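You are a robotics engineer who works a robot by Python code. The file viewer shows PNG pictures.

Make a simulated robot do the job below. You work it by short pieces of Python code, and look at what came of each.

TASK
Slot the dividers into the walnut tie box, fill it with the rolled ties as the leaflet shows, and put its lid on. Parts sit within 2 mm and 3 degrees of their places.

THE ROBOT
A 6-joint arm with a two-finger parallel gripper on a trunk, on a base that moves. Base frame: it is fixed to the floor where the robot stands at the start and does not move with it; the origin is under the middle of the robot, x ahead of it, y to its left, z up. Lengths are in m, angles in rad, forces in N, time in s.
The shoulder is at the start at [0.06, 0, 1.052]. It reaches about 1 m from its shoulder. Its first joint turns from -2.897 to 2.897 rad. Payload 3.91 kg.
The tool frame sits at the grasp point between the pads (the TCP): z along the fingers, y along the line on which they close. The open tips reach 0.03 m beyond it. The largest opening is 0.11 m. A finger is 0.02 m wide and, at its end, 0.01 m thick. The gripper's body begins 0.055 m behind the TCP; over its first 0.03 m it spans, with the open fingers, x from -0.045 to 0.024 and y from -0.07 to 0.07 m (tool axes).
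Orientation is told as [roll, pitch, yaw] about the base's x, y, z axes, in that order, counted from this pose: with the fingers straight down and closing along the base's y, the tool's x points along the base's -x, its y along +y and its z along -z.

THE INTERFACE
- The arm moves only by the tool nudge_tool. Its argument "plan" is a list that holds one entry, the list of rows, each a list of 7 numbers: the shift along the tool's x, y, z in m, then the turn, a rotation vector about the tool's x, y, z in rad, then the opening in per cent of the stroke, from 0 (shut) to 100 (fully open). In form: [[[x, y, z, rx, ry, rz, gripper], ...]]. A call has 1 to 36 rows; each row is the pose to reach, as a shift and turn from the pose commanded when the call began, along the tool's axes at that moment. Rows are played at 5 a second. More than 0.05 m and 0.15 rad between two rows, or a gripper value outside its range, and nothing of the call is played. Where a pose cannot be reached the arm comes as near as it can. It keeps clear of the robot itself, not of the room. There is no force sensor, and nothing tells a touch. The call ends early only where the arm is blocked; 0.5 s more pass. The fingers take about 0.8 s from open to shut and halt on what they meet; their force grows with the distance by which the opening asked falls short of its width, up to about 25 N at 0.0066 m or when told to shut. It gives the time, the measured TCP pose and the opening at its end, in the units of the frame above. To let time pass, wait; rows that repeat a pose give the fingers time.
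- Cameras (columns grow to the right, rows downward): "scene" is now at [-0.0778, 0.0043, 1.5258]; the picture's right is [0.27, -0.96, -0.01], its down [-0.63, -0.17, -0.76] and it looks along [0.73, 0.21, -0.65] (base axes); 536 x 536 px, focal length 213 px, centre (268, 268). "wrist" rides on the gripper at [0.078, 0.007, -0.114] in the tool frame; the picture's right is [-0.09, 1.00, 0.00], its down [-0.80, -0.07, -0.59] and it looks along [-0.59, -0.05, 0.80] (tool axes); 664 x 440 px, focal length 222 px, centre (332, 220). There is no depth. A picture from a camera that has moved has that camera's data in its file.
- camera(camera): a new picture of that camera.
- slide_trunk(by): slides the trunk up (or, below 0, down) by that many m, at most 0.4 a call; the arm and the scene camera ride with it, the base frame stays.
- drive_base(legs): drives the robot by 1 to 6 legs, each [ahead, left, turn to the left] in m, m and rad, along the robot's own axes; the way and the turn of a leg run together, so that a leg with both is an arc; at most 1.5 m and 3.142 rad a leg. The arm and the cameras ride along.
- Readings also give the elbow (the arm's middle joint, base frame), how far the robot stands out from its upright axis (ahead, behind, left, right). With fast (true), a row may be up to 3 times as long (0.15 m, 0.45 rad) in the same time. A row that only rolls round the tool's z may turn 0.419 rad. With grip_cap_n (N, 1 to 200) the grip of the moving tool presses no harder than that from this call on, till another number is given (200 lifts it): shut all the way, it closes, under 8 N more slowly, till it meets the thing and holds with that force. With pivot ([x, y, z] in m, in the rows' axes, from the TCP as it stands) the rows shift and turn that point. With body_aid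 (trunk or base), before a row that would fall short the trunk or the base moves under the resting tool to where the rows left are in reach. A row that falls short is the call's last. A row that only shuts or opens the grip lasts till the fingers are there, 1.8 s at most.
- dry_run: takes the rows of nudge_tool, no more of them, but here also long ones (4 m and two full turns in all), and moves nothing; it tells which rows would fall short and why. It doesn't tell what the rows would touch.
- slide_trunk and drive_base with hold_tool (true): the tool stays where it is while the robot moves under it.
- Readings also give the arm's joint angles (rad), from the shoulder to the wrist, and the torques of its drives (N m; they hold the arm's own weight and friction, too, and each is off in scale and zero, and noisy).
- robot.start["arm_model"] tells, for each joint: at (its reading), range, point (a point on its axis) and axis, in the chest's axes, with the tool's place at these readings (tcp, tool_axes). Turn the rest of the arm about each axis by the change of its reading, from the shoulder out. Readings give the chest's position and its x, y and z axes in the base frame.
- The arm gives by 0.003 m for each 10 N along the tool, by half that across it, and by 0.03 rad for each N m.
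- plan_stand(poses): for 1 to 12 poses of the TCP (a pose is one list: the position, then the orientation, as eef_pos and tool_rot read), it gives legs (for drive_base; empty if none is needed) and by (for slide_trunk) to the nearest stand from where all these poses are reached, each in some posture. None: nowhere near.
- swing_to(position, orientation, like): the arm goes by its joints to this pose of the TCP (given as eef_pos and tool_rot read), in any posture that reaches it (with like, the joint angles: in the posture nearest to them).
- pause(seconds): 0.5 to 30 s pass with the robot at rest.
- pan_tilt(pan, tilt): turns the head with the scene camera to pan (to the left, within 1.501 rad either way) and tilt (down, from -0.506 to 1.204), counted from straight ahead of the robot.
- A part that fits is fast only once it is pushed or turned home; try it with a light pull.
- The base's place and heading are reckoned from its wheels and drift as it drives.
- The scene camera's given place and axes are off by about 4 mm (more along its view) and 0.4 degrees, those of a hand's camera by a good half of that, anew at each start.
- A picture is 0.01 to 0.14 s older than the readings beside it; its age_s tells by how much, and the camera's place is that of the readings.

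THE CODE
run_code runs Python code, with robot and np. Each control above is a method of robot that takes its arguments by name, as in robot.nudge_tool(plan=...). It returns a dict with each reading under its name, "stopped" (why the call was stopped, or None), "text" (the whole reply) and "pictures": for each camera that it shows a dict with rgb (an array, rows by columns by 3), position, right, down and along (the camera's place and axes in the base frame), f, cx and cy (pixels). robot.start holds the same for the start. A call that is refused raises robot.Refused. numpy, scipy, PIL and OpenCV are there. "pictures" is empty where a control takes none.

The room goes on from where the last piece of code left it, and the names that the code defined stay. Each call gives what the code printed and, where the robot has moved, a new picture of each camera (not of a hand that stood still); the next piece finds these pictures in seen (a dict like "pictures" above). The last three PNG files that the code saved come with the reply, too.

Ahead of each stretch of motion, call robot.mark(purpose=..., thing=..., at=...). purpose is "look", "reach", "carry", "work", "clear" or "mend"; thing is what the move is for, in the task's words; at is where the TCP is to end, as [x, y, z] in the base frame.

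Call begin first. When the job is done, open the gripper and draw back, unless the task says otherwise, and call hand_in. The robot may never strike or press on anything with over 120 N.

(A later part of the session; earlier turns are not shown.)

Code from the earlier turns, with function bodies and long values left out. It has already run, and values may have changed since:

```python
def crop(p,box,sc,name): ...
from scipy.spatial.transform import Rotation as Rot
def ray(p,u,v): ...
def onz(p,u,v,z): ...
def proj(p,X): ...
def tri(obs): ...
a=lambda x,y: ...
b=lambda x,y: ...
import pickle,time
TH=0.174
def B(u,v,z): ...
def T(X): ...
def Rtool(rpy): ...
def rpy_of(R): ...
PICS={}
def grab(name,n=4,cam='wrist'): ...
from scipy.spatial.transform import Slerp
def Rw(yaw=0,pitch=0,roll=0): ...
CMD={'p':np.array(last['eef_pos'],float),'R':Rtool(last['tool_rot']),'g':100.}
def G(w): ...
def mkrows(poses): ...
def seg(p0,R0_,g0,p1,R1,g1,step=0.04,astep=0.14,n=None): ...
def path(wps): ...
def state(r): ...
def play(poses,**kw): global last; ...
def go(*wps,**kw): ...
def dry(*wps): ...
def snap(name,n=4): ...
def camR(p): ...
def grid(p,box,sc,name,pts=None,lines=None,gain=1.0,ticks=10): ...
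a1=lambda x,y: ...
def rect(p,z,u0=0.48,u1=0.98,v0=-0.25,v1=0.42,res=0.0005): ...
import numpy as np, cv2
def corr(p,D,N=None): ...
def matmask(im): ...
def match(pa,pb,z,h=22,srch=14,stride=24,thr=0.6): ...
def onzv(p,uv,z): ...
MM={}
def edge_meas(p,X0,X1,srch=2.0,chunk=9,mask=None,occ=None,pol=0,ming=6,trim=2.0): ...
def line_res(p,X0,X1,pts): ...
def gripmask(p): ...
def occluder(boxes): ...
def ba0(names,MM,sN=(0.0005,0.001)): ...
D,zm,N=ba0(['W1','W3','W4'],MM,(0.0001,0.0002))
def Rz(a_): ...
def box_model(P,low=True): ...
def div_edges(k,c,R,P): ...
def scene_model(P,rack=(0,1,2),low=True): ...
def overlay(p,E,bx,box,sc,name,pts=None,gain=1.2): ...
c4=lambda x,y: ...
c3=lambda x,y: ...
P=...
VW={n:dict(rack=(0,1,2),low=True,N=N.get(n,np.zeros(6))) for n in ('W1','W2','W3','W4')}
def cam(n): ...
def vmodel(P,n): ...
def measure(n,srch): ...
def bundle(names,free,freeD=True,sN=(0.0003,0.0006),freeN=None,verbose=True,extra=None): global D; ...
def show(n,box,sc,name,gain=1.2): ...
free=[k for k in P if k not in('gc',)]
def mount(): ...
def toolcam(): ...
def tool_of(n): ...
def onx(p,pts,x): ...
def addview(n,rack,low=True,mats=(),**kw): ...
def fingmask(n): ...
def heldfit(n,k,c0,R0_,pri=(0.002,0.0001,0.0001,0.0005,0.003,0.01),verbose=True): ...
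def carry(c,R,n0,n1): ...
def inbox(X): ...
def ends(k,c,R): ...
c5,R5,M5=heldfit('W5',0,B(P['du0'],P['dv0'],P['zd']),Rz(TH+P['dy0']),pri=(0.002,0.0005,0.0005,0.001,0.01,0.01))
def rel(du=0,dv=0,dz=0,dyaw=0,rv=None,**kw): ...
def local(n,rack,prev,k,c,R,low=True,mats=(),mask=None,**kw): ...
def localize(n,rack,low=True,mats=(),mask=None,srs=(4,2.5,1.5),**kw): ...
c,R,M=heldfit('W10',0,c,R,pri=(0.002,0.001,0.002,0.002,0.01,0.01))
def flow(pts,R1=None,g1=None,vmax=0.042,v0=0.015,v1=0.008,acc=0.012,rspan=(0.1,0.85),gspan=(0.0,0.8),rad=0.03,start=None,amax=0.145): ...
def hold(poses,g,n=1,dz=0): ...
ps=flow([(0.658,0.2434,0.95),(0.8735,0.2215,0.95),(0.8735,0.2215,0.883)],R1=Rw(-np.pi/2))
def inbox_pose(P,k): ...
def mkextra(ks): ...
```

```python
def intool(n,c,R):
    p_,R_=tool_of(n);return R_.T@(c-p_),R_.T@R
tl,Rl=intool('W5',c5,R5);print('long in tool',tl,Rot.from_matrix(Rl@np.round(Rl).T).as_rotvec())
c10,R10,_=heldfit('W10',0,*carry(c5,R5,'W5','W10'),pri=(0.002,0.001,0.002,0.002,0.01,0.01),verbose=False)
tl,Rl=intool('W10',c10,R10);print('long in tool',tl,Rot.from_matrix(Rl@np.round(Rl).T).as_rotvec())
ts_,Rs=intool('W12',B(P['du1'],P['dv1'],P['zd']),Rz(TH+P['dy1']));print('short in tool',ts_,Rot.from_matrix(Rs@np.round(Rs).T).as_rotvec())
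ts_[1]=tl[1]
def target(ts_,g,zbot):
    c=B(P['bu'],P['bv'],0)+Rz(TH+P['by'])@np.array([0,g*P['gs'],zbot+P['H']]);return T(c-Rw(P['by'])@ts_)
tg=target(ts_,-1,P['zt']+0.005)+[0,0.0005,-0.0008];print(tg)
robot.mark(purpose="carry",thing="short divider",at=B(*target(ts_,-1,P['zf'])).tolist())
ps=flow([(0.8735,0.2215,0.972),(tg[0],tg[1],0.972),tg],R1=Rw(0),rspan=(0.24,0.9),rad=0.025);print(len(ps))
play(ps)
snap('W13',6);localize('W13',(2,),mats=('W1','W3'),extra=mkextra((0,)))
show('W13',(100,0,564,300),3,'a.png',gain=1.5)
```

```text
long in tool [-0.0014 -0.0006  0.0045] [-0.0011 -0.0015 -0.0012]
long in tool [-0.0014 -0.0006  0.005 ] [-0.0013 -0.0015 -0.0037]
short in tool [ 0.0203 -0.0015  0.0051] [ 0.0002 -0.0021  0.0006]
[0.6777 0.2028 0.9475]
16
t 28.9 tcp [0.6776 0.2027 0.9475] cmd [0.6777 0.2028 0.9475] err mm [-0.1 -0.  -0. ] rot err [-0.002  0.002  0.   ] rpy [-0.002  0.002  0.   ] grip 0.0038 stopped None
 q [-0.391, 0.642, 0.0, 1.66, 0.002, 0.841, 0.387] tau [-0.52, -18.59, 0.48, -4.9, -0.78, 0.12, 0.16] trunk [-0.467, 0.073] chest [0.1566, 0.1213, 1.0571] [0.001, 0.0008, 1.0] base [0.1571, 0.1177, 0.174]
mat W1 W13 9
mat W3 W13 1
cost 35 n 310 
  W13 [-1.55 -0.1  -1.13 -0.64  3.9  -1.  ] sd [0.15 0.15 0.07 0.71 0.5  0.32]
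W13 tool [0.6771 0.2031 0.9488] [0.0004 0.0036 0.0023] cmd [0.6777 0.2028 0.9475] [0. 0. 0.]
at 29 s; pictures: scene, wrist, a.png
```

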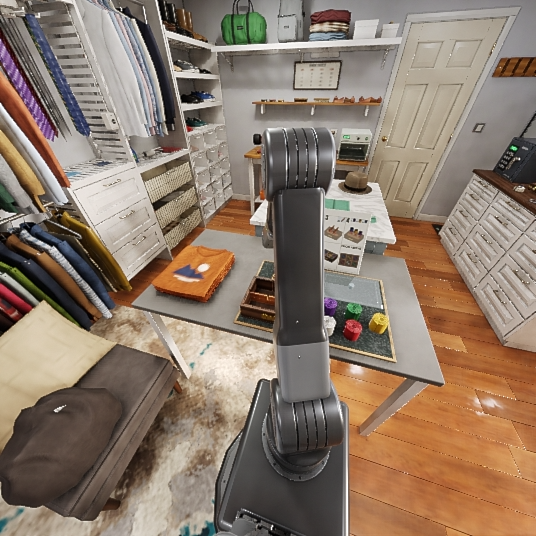

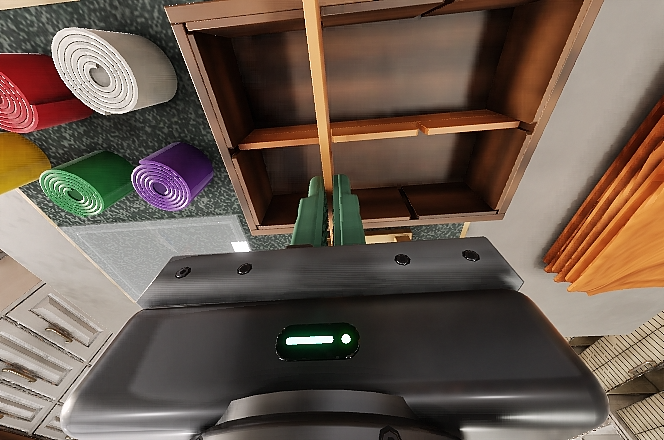

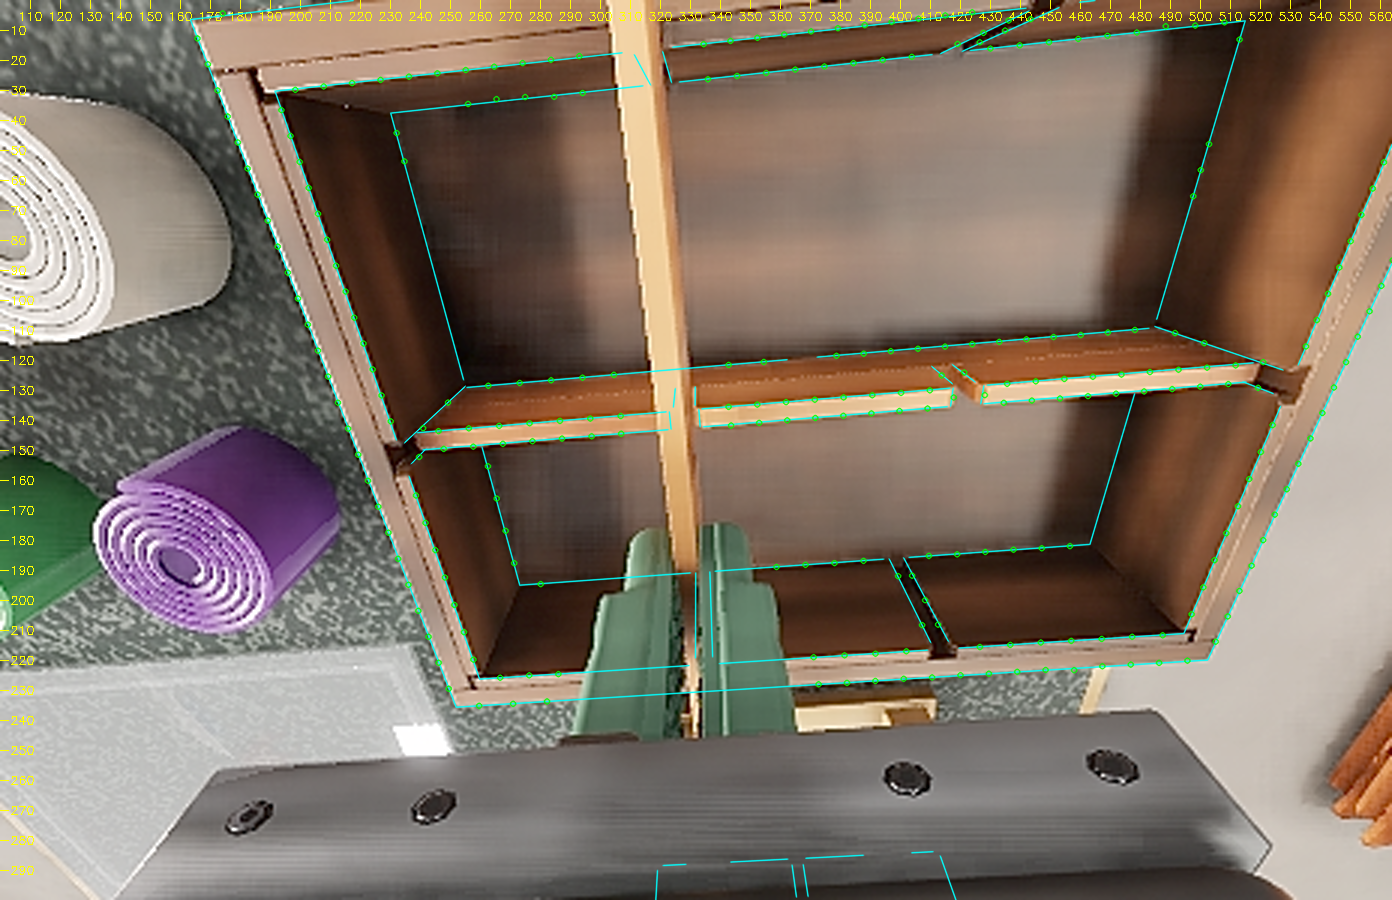

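```python
src6=r'''
def bundle(names,free,freeD=True,sN=(0.0006,0.0015),freeN=None,verbose=True,iters=6,pri=0.02):
    global D
    freeN=list(names if freeN is None else freeN);nf=len(free);P0=np.array([P[k] for k in free])
    prs=[k for k,m in MM.items() if len(m) and (k[0] in names or k[1] in names) and k[0] in VW and k[1] in VW]
    use=list(dict.fromkeys(list(names)+[n for k in prs for n in k]))
    pts={n:(np.concatenate([m[:,:2] for m in VW[n]['M'].values()]),np.concatenate([np.full(len(m),i) for i,m in enumerate(VW[n]['M'].values())]),np.concatenate([np.full(len(m),0.3*max(1,np.sqrt(len(m)/4))) for m in VW[n]['M'].values()])) for n in names if VW[n]['M']}
    def segs(Q):
        out={};cache={}
        for n in pts:
            key=(VW[n]['rack'],VW[n]['low'],id(VW[n].get('extra')),VW[n].get('box'))
            if key not in cache:cache[key]=vmodel(Q,n)[0]
            out[n]=np.array([cache[key][k] for k in VW[n]['M']])
        return out
    def res(Q,S,C):
        r=[np.zeros(0)]
        for a_,b_ in prs:
            m=MM[a_,b_];r.append(((proj(C[a_],onzv(C[b_],m[:,2:4],Q['zm']))-m[:,:2])/0.2).ravel())
        for n,(q,ii,sg) in pts.items():
            p=C[n];l=(np.cross(S[n][:,0]-p['position'],S[n][:,1]-p['position'])@camR(p))[ii]
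            r.append((l[:,0]*(q[:,0]-p['cx'])+l[:,1]*(q[:,1]-p['cy'])+l[:,2]*p['f'])/np.hypot(l[:,0],l[:,1])/sg)
        return np.concatenate(r)
    e=1e-6
    for it in range(iters):
        S=segs(P);C={n:cam(n) for n in use};r=res(P,S,C);J=[]
        for k in free:
            Q=dict(P);Q[k]+=e;J.append((res(Q,segs(Q),C)-r)/e)
        if freeD:
            for d in np.eye(6):J.append((res(P,S,{n:corr(PICS[n],D+e*d,VW[n]['N']) for n in use})-r)/e)
        for n in freeN:
            for d in np.eye(6):J.append((res(P,S,{**C,n:corr(PICS[n],D,VW[n]['N']+e*d)})-r)/e)
        J=np.array(J).T
        x=np.concatenate([np.array([P[k] for k in free])-P0]+([D] if freeD else [])+[VW[n]['N'] for n in freeN])
        sg=np.concatenate([np.full(nf,pri)]+([[0.002]*3+[0.004]*3] if freeD else [])+[np.repeat(sN,3)*VW[n].get('loose',1) for n in freeN])
        dx=np.zeros(len(x))
        for j in range(12):
            w=1/(1+(r+J@dx)**2/(4 if j>1 or it else 25));H=J.T@(J*w[:,None])+np.diag(1/sg**2);dx=-np.linalg.solve(H,J.T@(w*r)+x/sg**2)
        for k,d in zip(free,dx):P[k]+=d
        o=nf
        if freeD:D=D+dx[o:o+6];o+=6
        for i,n in enumerate(freeN):VW[n]['N']=VW[n]['N']+dx[o+6*i:o+6*i+6]
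        if np.abs(dx).max()<2e-5:break
    sd=np.sqrt(np.diag(np.linalg.inv(H)))
    if verbose:
        print('cost %.0f n %d'%(2*np.log1p((r+J@dx)**2/4).sum(),len(r)),' '.join('%s=%.4f(%.1f)'%(k,P[k],1000*s_) for k,s_ in zip(free,sd)))
        if freeD:print('D',D,'sd',sd[nf:nf+6])
        for i,n in enumerate(freeN):print(' ',n,(1000*VW[n]['N']).round(2),'sd',(1000*sd[o+6*i:o+6+6*i]).round(2))
'''
exec(src6)
VW['W10']['loose']=2
t0=time.time()
for n in VW:measure(n,1.5)
bundle(list(VW),free+['iu0','iv0']);print(time.time()-t0)
def held_from_rack(k,n0,n1,fit=True):
    c,R=carry(B(P['du%d'%k],P['dv%d'%k],P['zd']),Rz(TH+P['dy%d'%k]),n0,n1);print('carried');ends(k,c,R)
    c,R,M=heldfit(n1,k,c,R,pri=(0.002,0.0002,0.0002,0.001,0.005,0.01));ends(k,c,R);return c,R,M
c13,R13,M=held_from_rack(1,'W11','W13')
print(intool('W13',c13,R13)[0],Rot.from_matrix((lambda R:R@np.round(R).T)(intool('W13',c13,R13)[1])).as_rotvec())
E,bx=div_edges(1,c13,R13,P);overlay(cam('W13'),E,bx,(280,0,380,250),5,'a.png',pts=np.concatenate([m[:,:2] for m in M.values()]))
```

```text
cost 330 n 3327 bu=0.6571(0.4) bv=0.2424(0.5) by=-0.0028(1.4) ha=0.0885(0.1) hb=0.1282(0.2) zt=0.8860(1.2) zf=0.8221(1.2) zm=0.8141(1.2) gw=0.0029(0.0) gs=0.0396(0.1) tot=0.0117(0.0) zd=0.8760(1.2) H=0.0499(0.1) th=0.0025(0.0) L0=0.1196(0.3) L1=0.0799(0.1) sw=0.0031(0.0) sc=0.0042(0.1) du0=0.8227(0.4) dv0=0.2415(0.4) dy0=-0.0013(1.6) du1=0.8728(0.4) dv1=0.2419(0.4) dy1=-0.0023(1.5) du2=0.9231(0.4) dv2=0.2418(0.4) dy2=-0.0009(1.5) iu0=0.0001(0.1) iv0=0.0003(0.1)
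D [ 0.0005  0.0008 -0.0011  0.0008  0.0002 -0.0024] sd [0.0004 0.0009 0.0008 0.0005 0.001  0.0012]
  W1 [ 0.17  0.46 -0.27  1.04  0.12 -0.15] sd [0.49 0.47 0.45 0.84 0.72 0.62]
  W2 [ 0.23 -0.76  0.27  0.78 -0.29 -0.29] sd [0.51 0.52 0.55 1.42 1.31 1.34]
  W3 [ 0.43  0.15  0.02 -2.7  -0.45  0.03] sd [0.3  0.3  0.25 0.77 0.69 0.61]
  W4 [-0.08 -0.17  0.3  -1.14  0.13  0.45] sd [0.24 0.24 0.22 0.68 0.56 0.53]
  W5 [ 0.44 -0.36  0.46 -0.82 -0.03 -0.5 ] sd [0.24 0.24 0.22 0.66 0.55 0.54]
  W6 [-0.22 -1.26  0.58  0.45 -1.59 -0.09] sd [0.27 0.26 0.23 0.67 0.6  0.57]
  W8 [-0.42  0.86 -1.04  1.02  0.87  0.21] sd [0.27 0.26 0.23 0.67 0.6  0.56]
  W9 [-0.21 -0.08  0.38  0.05 -0.36  1.18] sd [0.27 0.26 0.23 0.7  0.6  0.56]
  W10 [-0.16  1.17  0.54  0.4   1.82  0.08] sd [0.27 0.27 0.24 0.91 0.63 0.58]
  W11 [-0.18  0.64 -0.3   0.85 -0.7   0.18] sd [0.27 0.26 0.25 0.69 0.63 0.57]
  W12 [ 0.04  0.15 -0.26  1.03 -0.85 -0.14] sd [0.27 0.26 0.25 0.7  0.66 0.57]
  W13 [-0.12  0.16 -0.37 -0.52  2.73 -1.22] sd [0.45 0.4  0.32 0.78 0.69 0.59]
7.591489553451538
carried
   top mid [ -0.25 -39.57 941.29]
   bot + [-80.24 -39.72 891.55]
   bot - [ 79.53 -39.6  891.23]
   bot mid [ -0.35 -39.66 891.39]
held [ 0.81  0.01  0.    0.02 -3.5   4.43] sd [0.09 0.2  0.2  1.   1.95 1.7 ] {('dt', 1, -1, 0): (21, -0.06), ('dt', 1, 1, 0): (19, 0.04), ('ds', 1, 1, 0, -1): (1, -0.11), ('ds', 1, 1, 0, 1): (1, -0.09), ('db', 1, 1, -1): (1, -0.37), ('db', 1, 1, 1): (13, 0.02)}
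   top mid [ -0.26 -38.76 941.3 ]
   bot + [-80.25 -39.09 891.55]
   bot - [ 79.52 -38.26 891.23]
   bot mid [ -0.37 -38.68 891.39]
[ 0.0211 -0.0006  0.0071] [-0.0024 -0.0018 -0.0006]
at 29 s; pictures: a.png
```

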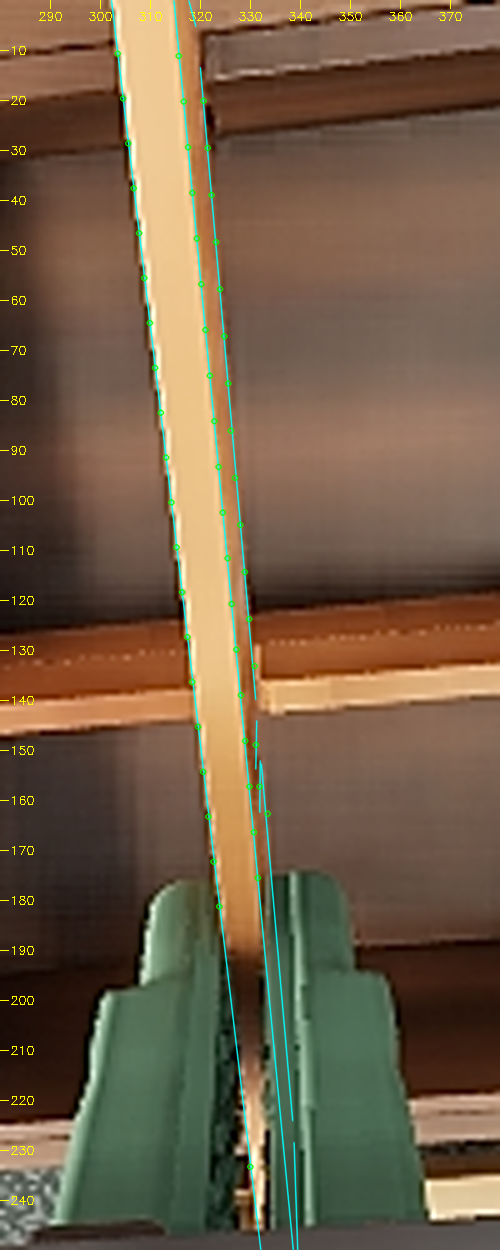

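```python
go(rel(0.0004,-0.0009,-0.002,-0.004,n=2),rel(0.0004,-0.0009,-0.0035,-0.004,n=2))
def check(n,rack,ks,k,c,R,prev,mats=()):
    snap(n,6);localize(n,rack,mats=mats,extra=mkextra(ks))
    c,R=carry(c,R,prev,n);ends(k,c,R)
    heldfit(n,k,c,R,pri=(0.002,0.001,0.001,0.002,0.01,0.01))
check('W14',(2,),(0,),1,c13,R13,'W13',mats=('W13',))
```

```text
t 29.8 tcp [0.6773 0.2029 0.9449] cmd [0.6781 0.2019 0.944 ] err mm [-0.8  1.1  0.9] rot err [-0.002  0.003  0.004] rpy [-0.002  0.003  0.   ] grip 0.0038 stopped None
 q [-0.389, 0.648, 0.0, 1.662, 0.002, 0.834, 0.386] tau [-0.27, -18.36, 0.4, -4.98, -0.74, 0.01, 0.1] trunk [-0.467, 0.073] chest [0.1566, 0.1213, 1.0571] [0.001, 0.0008, 1.0] base [0.1572, 0.1177, 0.174]
mat W13 W14 22
cost 25 n 318 
  W14 [ 2.    0.97 -1.    2.16  0.78 -0.33] sd [0.1  0.13 0.06 0.59 0.27 0.23]
W14 tool [0.678  0.2034 0.9447] [-0.001   0.0044  0.001 ] cmd [0.6781 0.2019 0.944 ] [ 0.     0.    -0.004]
   top mid [ -0.18 -39.65 937.74]
   bot + [-80.2  -39.94 888.05]
   bot - [ 79.57 -39.23 887.63]
   bot mid [ -0.32 -39.59 887.84]
held [ 0.01  0.08  0.1  -0.01 -1.34  0.73] sd [0.11 0.93 0.92 2.   2.2  1.8 ] {('dt', 1, -1, 0): (21, -0.04), ('dt', 1, 1, 0): (19, 0.03), ('ds', 1, 1, 0, -1): (1, 1.01), ('ds', 1, 1, 0, 1): (1, -0.4), ('db', 1, 1, -1): (1, -0.21), ('db', 1, 1, 1): (13, 0.01)}
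at 30 s; pictures: scene, wrist
```

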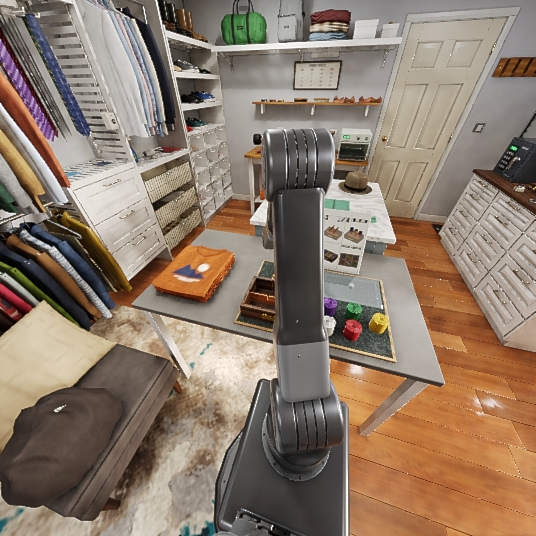

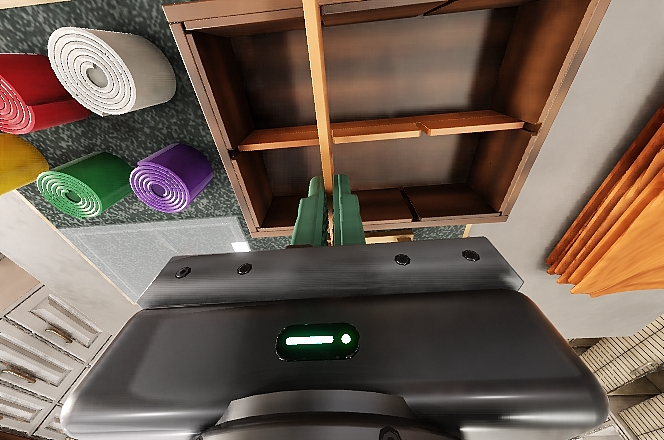

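```python
go(rel(0.0003,0,-0.012,-0.002,step=0.003))
check('W15',(2,),(0,),1,c13,R13,'W13',mats=('W14',))
```

```text
t 31.1 tcp [0.679  0.2027 0.9339] cmd [0.6784 0.2019 0.932 ] err mm [0.7 0.9 1.9] rot err [-0.002  0.004 -0.002] rpy [-0.002  0.004 -0.008] grip 0.0038 stopped None
 q [-0.389, 0.672, 0.0, 1.665, 0.0, 0.806, 0.394] tau [-0.64, -18.42, 0.83, -5.02, -0.65, -0.04, 0.11] trunk [-0.467, 0.073] chest [0.1566, 0.1212, 1.0571] [0.001, 0.0007, 1.0] base [0.1572, 0.1177, 0.174]
mat W14 W15 22
cost 23 n 326 
  W15 [ 1.07 -0.46 -0.9  -1.07  1.02 -1.12] sd [0.1  0.12 0.06 0.56 0.26 0.22]
W15 tool [0.6791 0.2037 0.9327] [-0.0018  0.0048 -0.0062] cmd [0.6784 0.2019 0.932 ] [ 0.     0.    -0.006]
   top mid [  0.91 -39.16 925.7 ]
   bot + [-79.13 -38.9  876.04]
   bot - [ 80.64 -39.35 875.56]
   bot mid [  0.76 -39.13 875.8 ]
held [-0.01 -0.31  0.24 -0.05  0.22  2.58] sd [0.11 0.91 0.92 2.   2.19 1.78] {('dt', 1, -1, 0): (21, -0.04), ('dt', 1, 1, 0): (19, 0.02), ('ds', 1, 1, 0, -1): (1, 1.03), ('ds', 1, 1, 0, 1): (1, -0.05), ('db', 1, 1, -1): (1, -0.22), ('db', 1, 1, 1): (13, -0.11)}
at 31 s; pictures: scene, wrist
```

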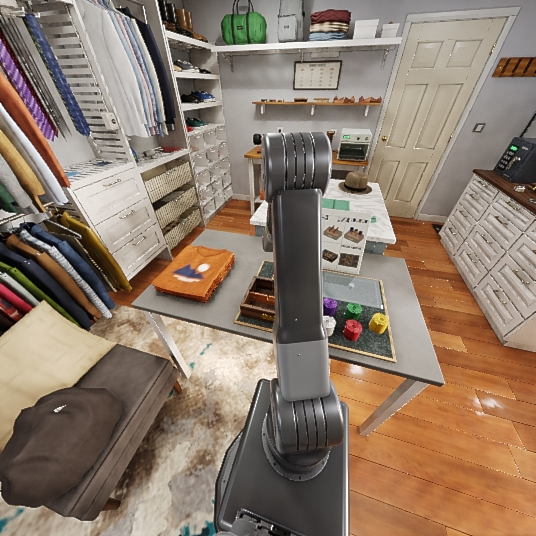

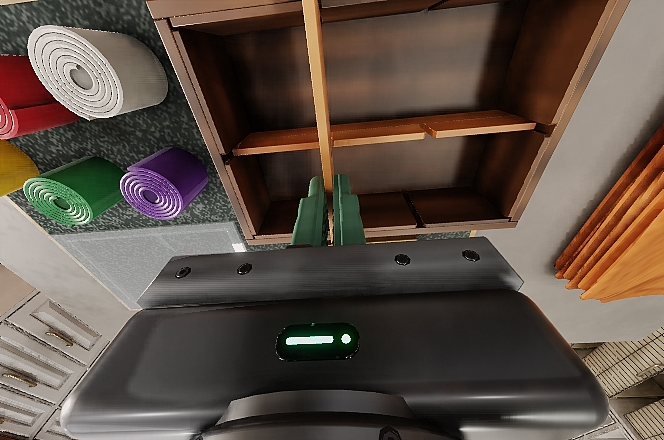

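```python
r=go(rel(-0.0006,-0.0003,-0.024,step=0.008),rel(-0.0006,-0.0003,-0.037,step=0.0035))
if r['eef_pos'][2]-CMD['p'][2]<0.0035 and not r['stopped']:
    go(rel(0,0,-0.012,step=0.006),rel(0,0,-0.0195,step=0.003))
check('W16',(2,),(0,),1,c13,R13,'W13',mats=('W15',));print(P['zf'])
```

```text
t 33.0 tcp [0.6776 0.2017 0.8964] cmd [0.6778 0.2016 0.895 ] err mm [-0.2  0.2  1.4] rot err [ 0.     0.004 -0.003] rpy [ 0.     0.004 -0.009] grip 0.0038 stopped None
 q [-0.389, 0.745, 0.0, 1.684, 0.002, 0.712, 0.394] tau [-0.87, -19.17, 0.99, -3.86, -0.73, -0.01, 0.06] trunk [-0.467, 0.073] chest [0.1567, 0.1213, 1.0571] [0.0011, 0.0008, 1.0] base [0.1572, 0.1177, 0.174]
t 34.9 tcp [0.6784 0.2015 0.8783] cmd [0.6778 0.2016 0.8755] err mm [ 0.6 -0.1  2.8] rot err [ 0.     0.002 -0.002] rpy [ 0.     0.002 -0.008] grip 0.0042 stopped None
 q [-0.389, 0.784, 0.0, 1.688, 0.0, 0.672, 0.394] tau [0.42, -15.67, 1.3, -2.91, -0.22, -0.23, 0.19] trunk [-0.467, 0.073] chest [0.1562, 0.1211, 1.0572] [0.0006, 0.0005, 1.0] base [0.1572, 0.1177, 0.174]
mat W15 W16 9
cost 61 n 270 
  W16 [ 0.94  0.32  0.19  3.53 -0.64 -1.06] sd [0.09 0.08 0.03 0.52 0.28 0.22]
W16 tool [0.6782 0.2038 0.8771] [-0.0023  0.0069 -0.0077] cmd [0.6778 0.2016 0.8755] [ 0.     0.    -0.006]
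   top mid [  0.04 -39.03 870.17]
   bot + [-80.1  -38.68 820.68]
   bot - [ 79.67 -39.36 819.86]
   bot mid [ -0.22 -39.02 820.27]
held [-0.09 -0.34  0.47 -0.05  9.89  3.43] sd [0.11 0.93 0.92 2.   2.26 1.74] {('dt', 1, -1, 0): (21, -0.13), ('dt', 1, 1, 0): (19, 0.11), ('ds', 1, 1, 0, -1): (1, -0.06), ('ds', 1, 1, 0, 1): (1, 0.49), ('db', 1, 1, -1): (2, -0.13), ('db', 1, 1, 1): (13, -0.05)}
0.8220716692985727
at 35 s; pictures: scene, wrist
```

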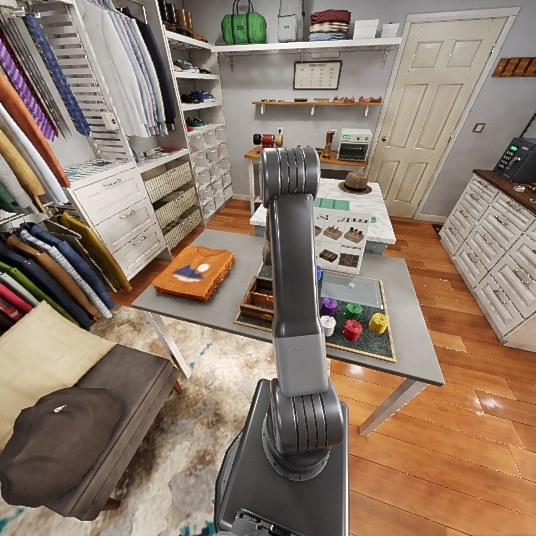

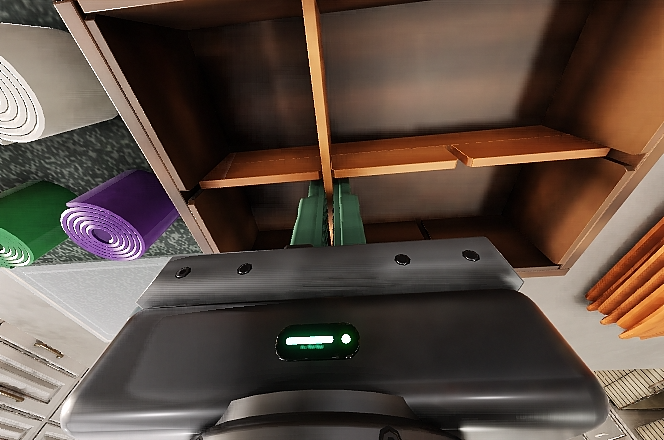

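```python
for nm,o in [('6',[(cam('W3'),544,171),(cam('W4'),631,225),(cam('W2'),373.5,125.5)]),('5',[(cam('W3'),598,69),(cam('W2'),434,121)]),('BL',[(cam('W3'),474,55),(cam('W4'),510,35)])]:
    X,e=tri(o);print(nm,T(X),np.round(np.array(e)*1000,1))
# outline of the gripper body as seen by the hand camera
print(onx(toolcam(),[(137,303),(523,283),(62,415),(608,400)],0.024)*1000)
show('W16',(0,0,664,300),2.2,'a.png',gain=1.5)
```

```text
6 [1.0399 0.1999 0.9118] [1.5 0.6 1.7]
5 [1.0404 0.3031 0.9125] [1.3 1.3]
BL [0.9759 0.3197 0.8059] [0.6 0.6]
[[  24.      -55.4415  -78.4385]
 [  24.       54.4488  -78.4428]
 [  24.      -52.4256 -103.9835]
 [  24.       52.2477 -103.7711]]
at 35 s; pictures: a.png
```

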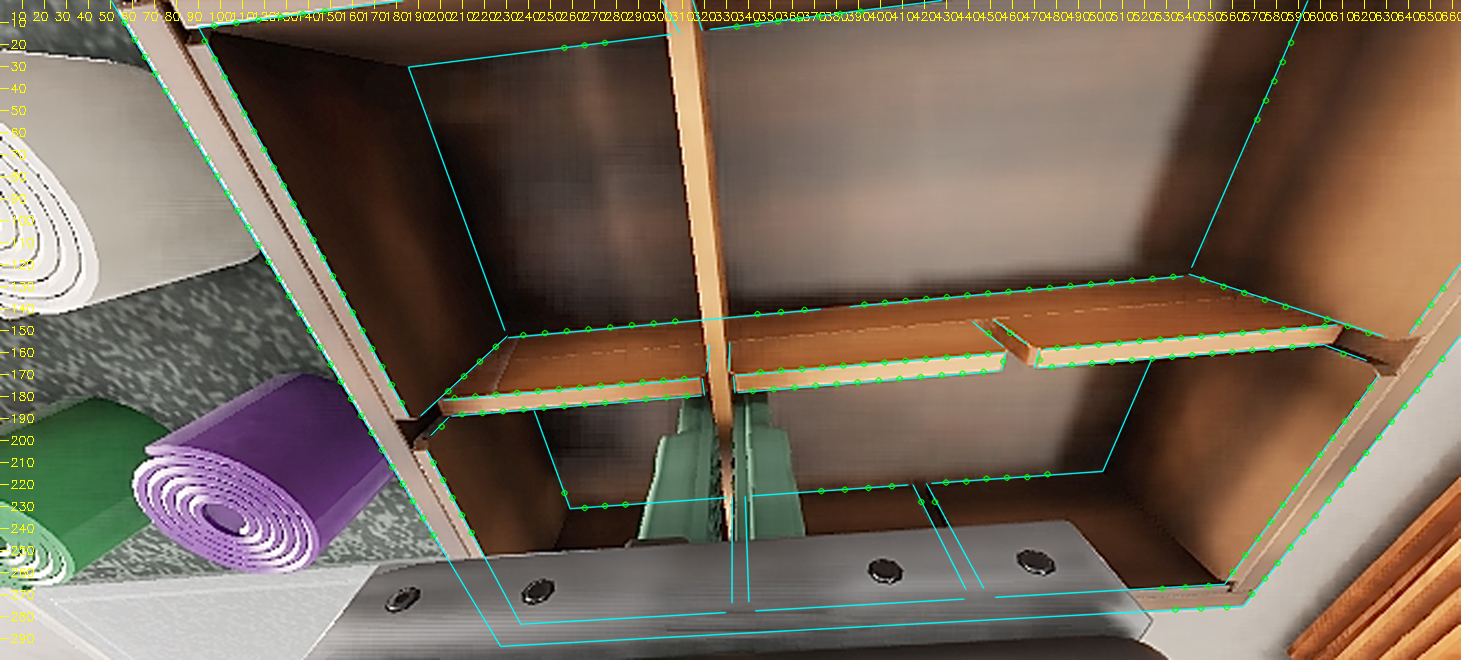

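```python
robot.mark(purpose="clear",thing="short divider",at=CMD['p'].tolist())
play(hold([],G(0.024)))
robot.mark(purpose="reach",thing="second short divider",at=B(0.9229,0.2215,0.883).tolist())
c0=T(CMD['p'])
ps=flow([(c0[0],c0[1],0.955),(0.9229,0.2215,0.955),(0.9229,0.2215,0.883)],R1=Rw(-np.pi/2-0.002),rspan=(0.14,0.83));print(len(ps))
play(ps)
snap('W17',6);localize('W17',(2,),mats=('W11','W4','W3'),mask=[[(0,320),(30,340),(30,440),(0,440)]],extra=mkextra((0,1)))
print(intool('W17',B(P['du2'],P['dv2'],P['zd']),Rz(TH+P['dy2']))[0])
show('W17',(0,0,500,330),3,'a.png',gain=1.3)
```

```text
t 36.6 tcp [0.6774 0.2023 0.8766] cmd [0.6778 0.2016 0.8755] err mm [-0.3  0.7  1.1] rot err [-0.002  0.004 -0.002] rpy [-0.002  0.004 -0.008] grip 0.0238 stopped None
 q [-0.387, 0.787, 0.0, 1.689, 0.0, 0.668, 0.394] tau [-0.75, -19.29, 0.73, -4.2, -0.57, 0.11, 0.18] trunk [-0.467, 0.073] chest [0.1567, 0.1213, 1.0571] [0.001, 0.0008, 1.0] base [0.1572, 0.1177, 0.174]
16
t 40.3 tcp [0.9226 0.2212 0.8841] cmd [0.9229 0.2215 0.883 ] err mm [-0.3 -0.3  1.1] rot err [0.     0.004  0.0008] rpy [-0.004  0.    -1.572] grip 0.0238 stopped None
 q [-0.281, 1.183, 0.0, 0.756, 0.002, 1.204, 1.85] tau [0.16, -29.07, 0.58, -7.85, -0.93, -0.02, 0.11] trunk [-0.467, 0.073] chest [0.1567, 0.1213, 1.0577] [0.002, 0.001, 1.0] base [0.1571, 0.1177, 0.174]
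mat W11 W17 20
mat W4 W17 13
mat W3 W17 23
cost 35 n 290 
  W17 [-0.55  0.19 -0.97 -0.93  1.53 -1.48] sd [0.12 0.18 0.17 0.63 0.74 0.48]
W17 tool [0.9234 0.2215 0.8824] [-0.004   0.0016 -1.571 ] cmd [0.9229 0.2215 0.883 ] [ 0.      0.     -1.5728]
[ 0.0203 -0.0003  0.0064]
at 40 s; pictures: scene, wrist, a.png
```

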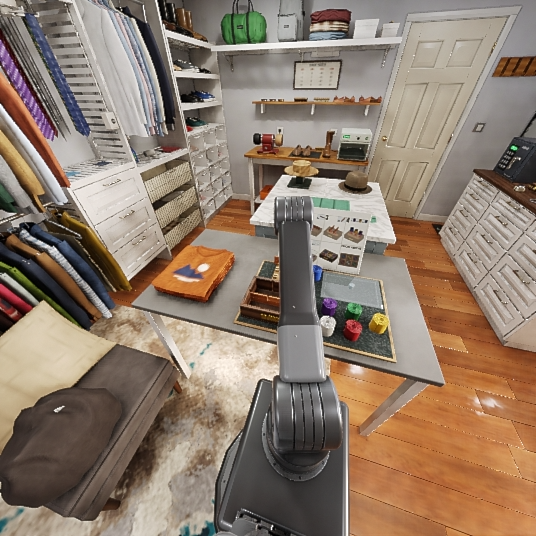

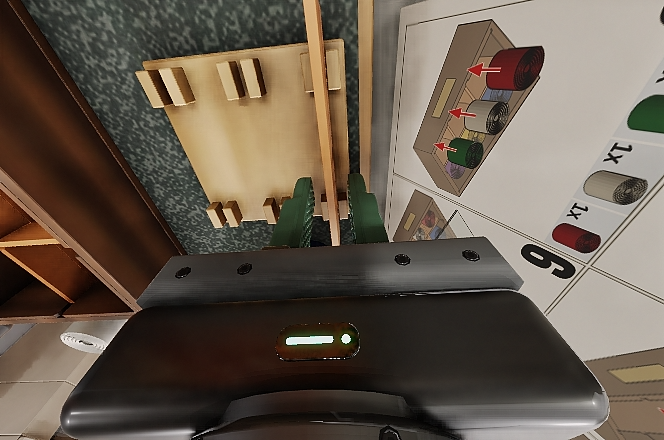

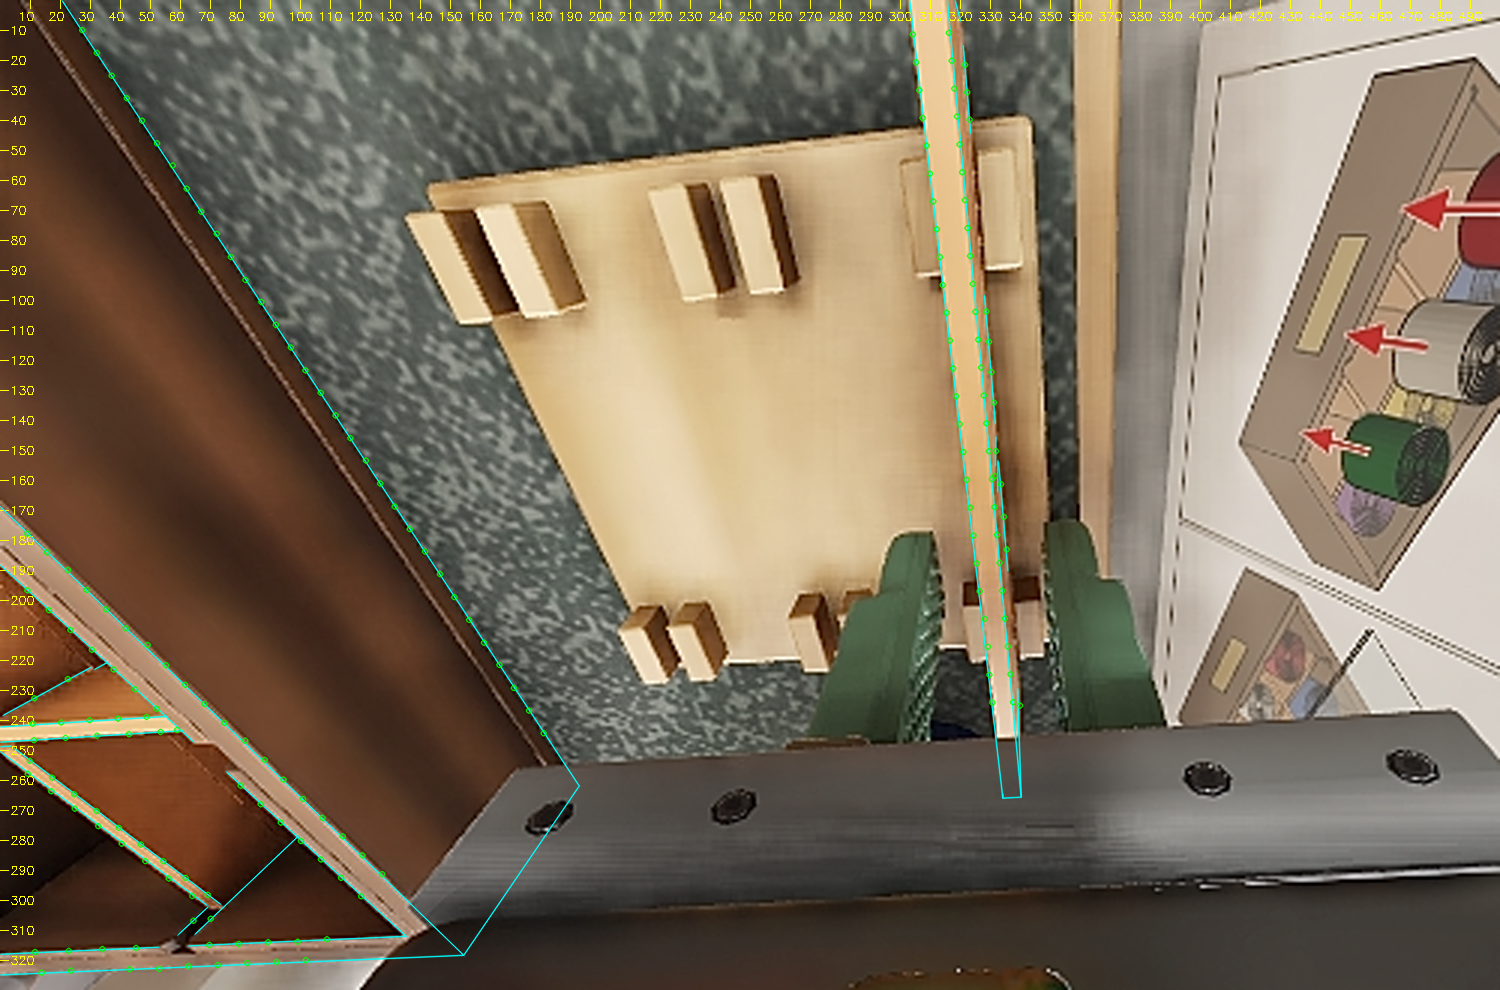

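```python
play(hold([],0))
snap('W18',6);localize('W18',(),mats=('W17','W11','W4'),extra=mkextra((0,1)))
robot.mark(purpose="carry",thing="second short divider",at=B(0.6773,0.2803,0.878).tolist())
ps=flow([(0.9229,0.2215,0.972),(0.6773,0.2803,0.972),(0.6773,0.2803,0.946)],R1=Rw(-0.005),rspan=(0.2,0.9),rad=0.025);print(len(ps))
play(ps)
snap('W19',6);localize('W19',(),mats=('W1','W3','W13'),extra=mkextra((0,1)))
c19,R19,M=held_from_rack(2,'W18','W19')
show('W19',(100,0,564,300),3,'a.png',gain=1.5)
```

```text
t 40.9 tcp [0.9228 0.2216 0.8845] cmd [0.9229 0.2215 0.883 ] err mm [-0.1  0.1  1.5] rot err [ 0.001  -0.001  -0.0002] rpy [ 0.001  0.001 -1.573] grip 0.0039 stopped None
 q [-0.281, 1.18, 0.0, 0.759, 0.002, 1.199, 1.85] tau [-0.33, -28.61, 0.51, -7.88, -0.85, 0.05, 0.08] trunk [-0.467, 0.073] chest [0.1567, 0.1213, 1.0577] [0.0019, 0.001, 1.0] base [0.1572, 0.1177, 0.174]
mat W17 W18 25
mat W11 W18 19
mat W4 W18 13
cost 23 n 231 
  W18 [ 0.25  0.01 -0.32  0.86  2.19 -0.55] sd [0.21 0.25 0.19 0.88 1.   0.51]
W18 tool [0.9237 0.2217 0.8825] [ 0.0011  0.0017 -1.5701] cmd [0.9229 0.2215 0.883 ] [ 0.      0.     -1.5728]
16
t 44.6 tcp [0.6787 0.2805 0.947 ] cmd [0.6773 0.2803 0.946 ] err mm [1.4 0.2 1. ] rot err [ 0.003  0.004 -0.005] rpy [ 0.003  0.004 -0.01 ] grip 0.0036 stopped None
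 q [-0.538, 0.684, 0.0, 1.581, 0.005, 0.876, 0.543] tau [-0.58, -19.02, 0.56, -5.3, -0.92, 0.11, 0.12] trunk [-0.467, 0.073] chest [0.157, 0.1216, 1.0566] [0.0009, 0.001, 1.0] base [0.1572, 0.1177, 0.174]
mat W1 W19 4
mat W3 W19 0
mat W13 W19 8
cost 91 n 355 
  W19 [2.62 0.15 0.23 2.26 1.97 0.13] sd [0.09 0.14 0.08 0.67 0.27 0.26]
W19 tool [0.6784 0.2821 0.9453] [ 0.0018  0.0076 -0.0097] cmd [0.6773 0.2803 0.946 ] [ 0.     0.    -0.005]
carried
   top mid [  1.02  39.28 938.92]
   bot + [-79.16  39.99 889.48]
   bot - [ 80.61  38.64 888.55]
   bot mid [  0.73  39.31 889.02]
held [-0.02 -0.01  0.01  0.   -5.99  2.28] sd [0.09 0.2  0.2  1.   1.95 1.72] {('dt', 2, -1, 0): (20, -0.07), ('dt', 2, 1, 0): (19, 0.01), ('ds', 2, 1, 0, -1): (1, -0.27), ('ds', 2, 1, 0, 1): (1, 0.46), ('db', 2, 1, -1): (1, 0.06), ('db', 2, 1, 1): (13, 0.13)}
   top mid [  1.02  39.26 938.93]
   bot + [-79.15  40.09 889.5 ]
   bot - [ 80.62  39.1  888.56]
   bot mid [  0.73  39.59 889.03]
at 45 s; pictures: scene, wrist, a.png
```

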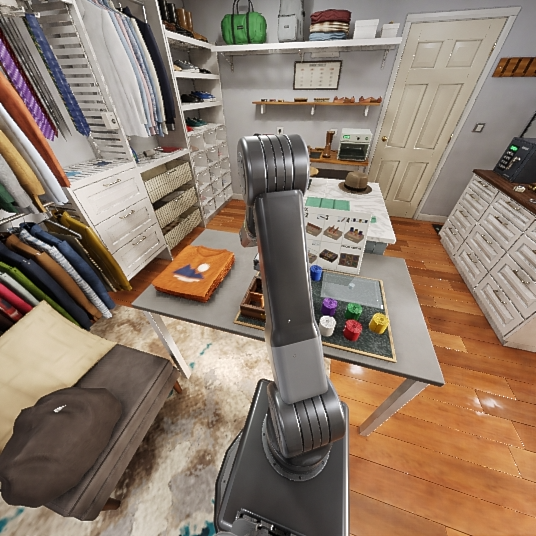

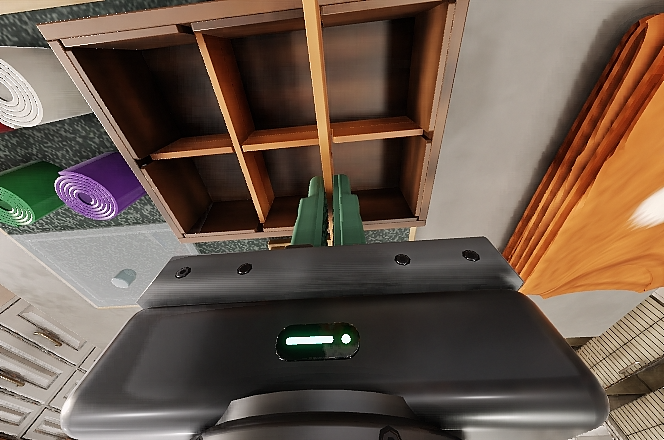

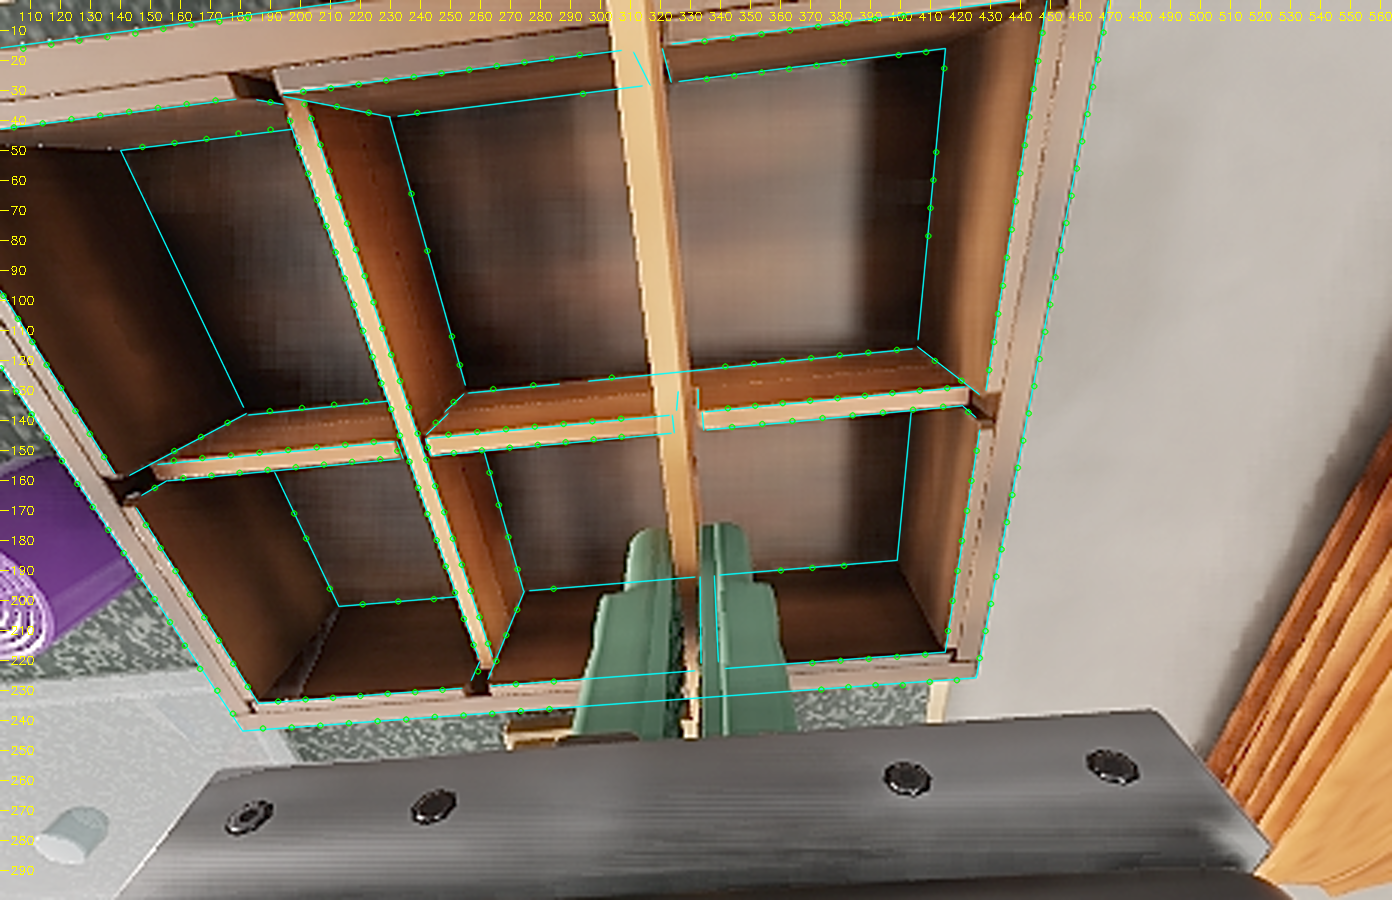

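```python
def vmodel(P,n):
    v=VW[n];Q=P
    if v.get('box'):
        Q=dict(P)
        for k in('bu','bv','by'):Q[k]=P[k]+P[k+'_'+v['box']]
    E,bx=scene_model(Q,v['rack'],v['low'])
    if 'extra' in v:
        e,b_=v['extra'](Q,n);E.update(e);bx+=b_
    return E,bx
def boxP(tag):
    Q=dict(P)
    for k in('bu','bv','by'):Q[k]=P[k]+P[k+'_'+tag]
    return Q
def inbox(X,tag=None):
    Q=boxP(tag or BOX);return (np.asarray(X)-B(Q['bu'],Q['bv'],0))@Rz(TH+Q['by'])
P.update(bu_a=0.,bv_a=0.,by_a=0.);BOX='a'
for n in('W16','W17','W18','W19'):VW[n]['box']='a'
VW['W16']['loose']=2
for n in VW:measure(n,1.5)
bundle(list(VW),free+['iu0','iv0','iv1','bu_a','bv_a','by_a'])
c19,R19,M=held_from_rack(2,'W18','W19')
```

```text
cost 529 n 5116 bu=0.6579(0.3) bv=0.2417(0.3) by=-0.0022(1.2) ha=0.0884(0.1) hb=0.1280(0.1) zt=0.8861(1.1) zf=0.8223(1.1) zm=0.8143(1.1) gw=0.0029(0.0) gs=0.0396(0.1) tot=0.0117(0.0) zd=0.8761(1.1) H=0.0498(0.1) th=0.0025(0.0) L0=0.1194(0.3) L1=0.0798(0.1) sw=0.0031(0.0) sc=0.0044(0.1) du0=0.8232(0.3) dv0=0.2410(0.3) dy0=-0.0006(1.4) du1=0.8733(0.3) dv1=0.2413(0.3) dy1=-0.0018(1.3) du2=0.9235(0.3) dv2=0.2413(0.3) dy2=-0.0001(1.3) iu0=-0.0001(0.0) iv0=0.0002(0.1) iv1=-0.0394(0.1) bu_a=-0.0001(0.1) bv_a=0.0003(0.1) by_a=-0.0016(0.4)
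D [ 0.0011  0.0014 -0.0008  0.001   0.0008 -0.003 ] sd [0.0003 0.0007 0.0008 0.0004 0.0008 0.001 ]
  W1 [-0.35  0.56  0.16  0.81 -0.6  -0.09] sd [0.44 0.44 0.41 0.79 0.66 0.55]
  W2 [-0.24 -0.9   0.37  0.83 -1.2  -1.08] sd [0.48 0.52 0.55 1.42 1.28 1.31]
  W3 [ 0.4   0.02  0.31 -2.74 -0.63  0.13] sd [0.28 0.28 0.22 0.73 0.65 0.55]
  W4 [-0.16 -0.25  0.42 -1.24  0.    0.57] sd [0.21 0.21 0.18 0.63 0.5  0.47]
  W5 [ 0.37 -0.41  0.52 -0.92 -0.19 -0.39] sd [0.2  0.2  0.19 0.6  0.49 0.47]
  W6 [-0.04 -1.3   0.78  0.33 -1.83 -0.04] sd [0.26 0.25 0.21 0.63 0.56 0.51]
  W8 [-0.24  0.8  -0.86  0.87  0.61  0.27] sd [0.26 0.24 0.21 0.63 0.55 0.5 ]
  W9 [-0.03 -0.12  0.56 -0.11 -0.58  1.24] sd [0.26 0.24 0.21 0.67 0.55 0.5 ]
  W10 [0.04 1.2  0.67 0.38 1.48 0.12] sd [0.26 0.25 0.21 0.86 0.58 0.51]
  W11 [-0.22  0.59 -0.22  1.01 -1.25  0.19] sd [0.22 0.22 0.2  0.61 0.57 0.49]
  W12 [-0.01  0.09 -0.19  1.12 -1.36 -0.08] sd [0.23 0.22 0.2  0.64 0.61 0.51]
  W13 [-1.3   0.05 -0.11 -1.32  2.59 -1.06] sd [0.28 0.26 0.21 0.65 0.52 0.46]
  W14 [ 0.75  0.84 -0.76  1.2   0.8  -0.1 ] sd [0.27 0.25 0.21 0.63 0.52 0.46]
  W15 [-0.15 -0.49 -0.63 -1.59  0.97 -0.96] sd [0.27 0.25 0.21 0.65 0.53 0.47]
  W16 [-0.05  0.02  0.24  1.64 -1.03 -0.4 ] sd [0.29 0.26 0.22 0.67 0.57 0.51]
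  W17 [-0.61  0.36 -0.85 -0.5   0.47 -0.21] sd [0.26 0.26 0.23 0.67 0.72 0.6 ]
  W18 [ 0.2   0.18 -0.18  1.16  1.    0.81] sd [0.28 0.28 0.24 0.76 0.84 0.64]
  W19 [ 1.71 -0.2   0.38  0.72  1.2   0.46] sd [0.31 0.28 0.23 0.71 0.55 0.52]
carried
   top mid [  0.6   39.33 938.78]
   bot + [-79.4   39.78 889.3 ]
   bot - [ 80.19  38.9  888.65]
   bot mid [  0.4   39.34 888.97]
held [-0.05 -0.01  0.01 -0.   -5.77  0.59] sd [0.09 0.2  0.2  1.   1.95 1.71] {('dt', 2, -1, 0): (20, -0.04), ('dt', 2, 1, 0): (19, -0.02), ('ds', 2, 1, 0, -1): (1, -0.23), ('ds', 2, 1, 0, 1): (1, 0.34), ('db', 2, 1, -1): (1, 0.06), ('db', 2, 1, 1): (13, 0.13)}
   top mid [  0.6   39.27 938.79]
   bot + [-79.39  39.97 889.31]
   bot - [ 80.2   39.18 888.66]
   bot mid [  0.41  39.57 888.98]
at 45 s; pictures: none, as the robot has not moved
```

```python
r=go(rel(-0.0005,-0.0001,-0.002,0.003,n=1),rel(-0.0005,-0.0001,-0.012,0.003,step=0.003))
def check(n,rack,ks,k,c,R,prev,mats=()):
    snap(n,6);localize(n,rack,mats=mats,extra=mkextra(ks),box=BOX)
    c,R=carry(c,R,prev,n);ends(k,c,R)
    heldfit(n,k,c,R,pri=(0.002,0.001,0.001,0.002,0.01,0.01))
check('W20',(),(0,1),2,c19,R19,'W19',mats=('W19',))
```

```text
t 46.0 tcp [0.6771 0.2809 0.9349] cmd [0.6768 0.2802 0.934 ] err mm [0.3 0.7 0.9] rot err [ 0.002 -0.    -0.   ] rpy [ 0.002  0.    -0.002] grip 0.0036 stopped None
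 q [-0.541, 0.703, 0.0, 1.593, 0.003, 0.841, 0.541] tau [-0.86, -18.87, 0.93, -5.36, -0.69, -0.11, 0.05] trunk [-0.467, 0.073] chest [0.1569, 0.1215, 1.0566] [0.0009, 0.0009, 1.0] base [0.1572, 0.1177, 0.174]
mat W19 W20 10
cost 57 n 364 
  W20 [-0.25  0.66 -1.29  1.07 -0.12  1.78] sd [0.09 0.12 0.07 0.57 0.27 0.26]
W20 tool [0.6775 0.2811 0.9342] [ 0.0028  0.0016 -0.0033] cmd [0.6768 0.2802 0.934 ] [ 0.     0.    -0.002]
   top mid [ -0.19  39.22 927.79]
   bot + [-79.97  39.43 877.95]
   bot - [ 79.62  39.77 878.02]
   bot mid [ -0.17  39.6  877.99]
held [ 0.07 -0.88  0.42 -0.15 -1.34  0.33] sd [0.11 0.91 0.91 2.   2.21 1.81] {('dt', 2, -1, 0): (21, -0.04), ('dt', 2, 1, 0): (19, -0.01), ('ds', 2, 1, 0, -1): (1, 0.44), ('ds', 2, 1, 0, 1): (1, 0.35), ('db', 2, 1, -1): (1, 0.45), ('db', 2, 1, 1): (13, -0.0)}
at 46 s; pictures: scene, wrist
```

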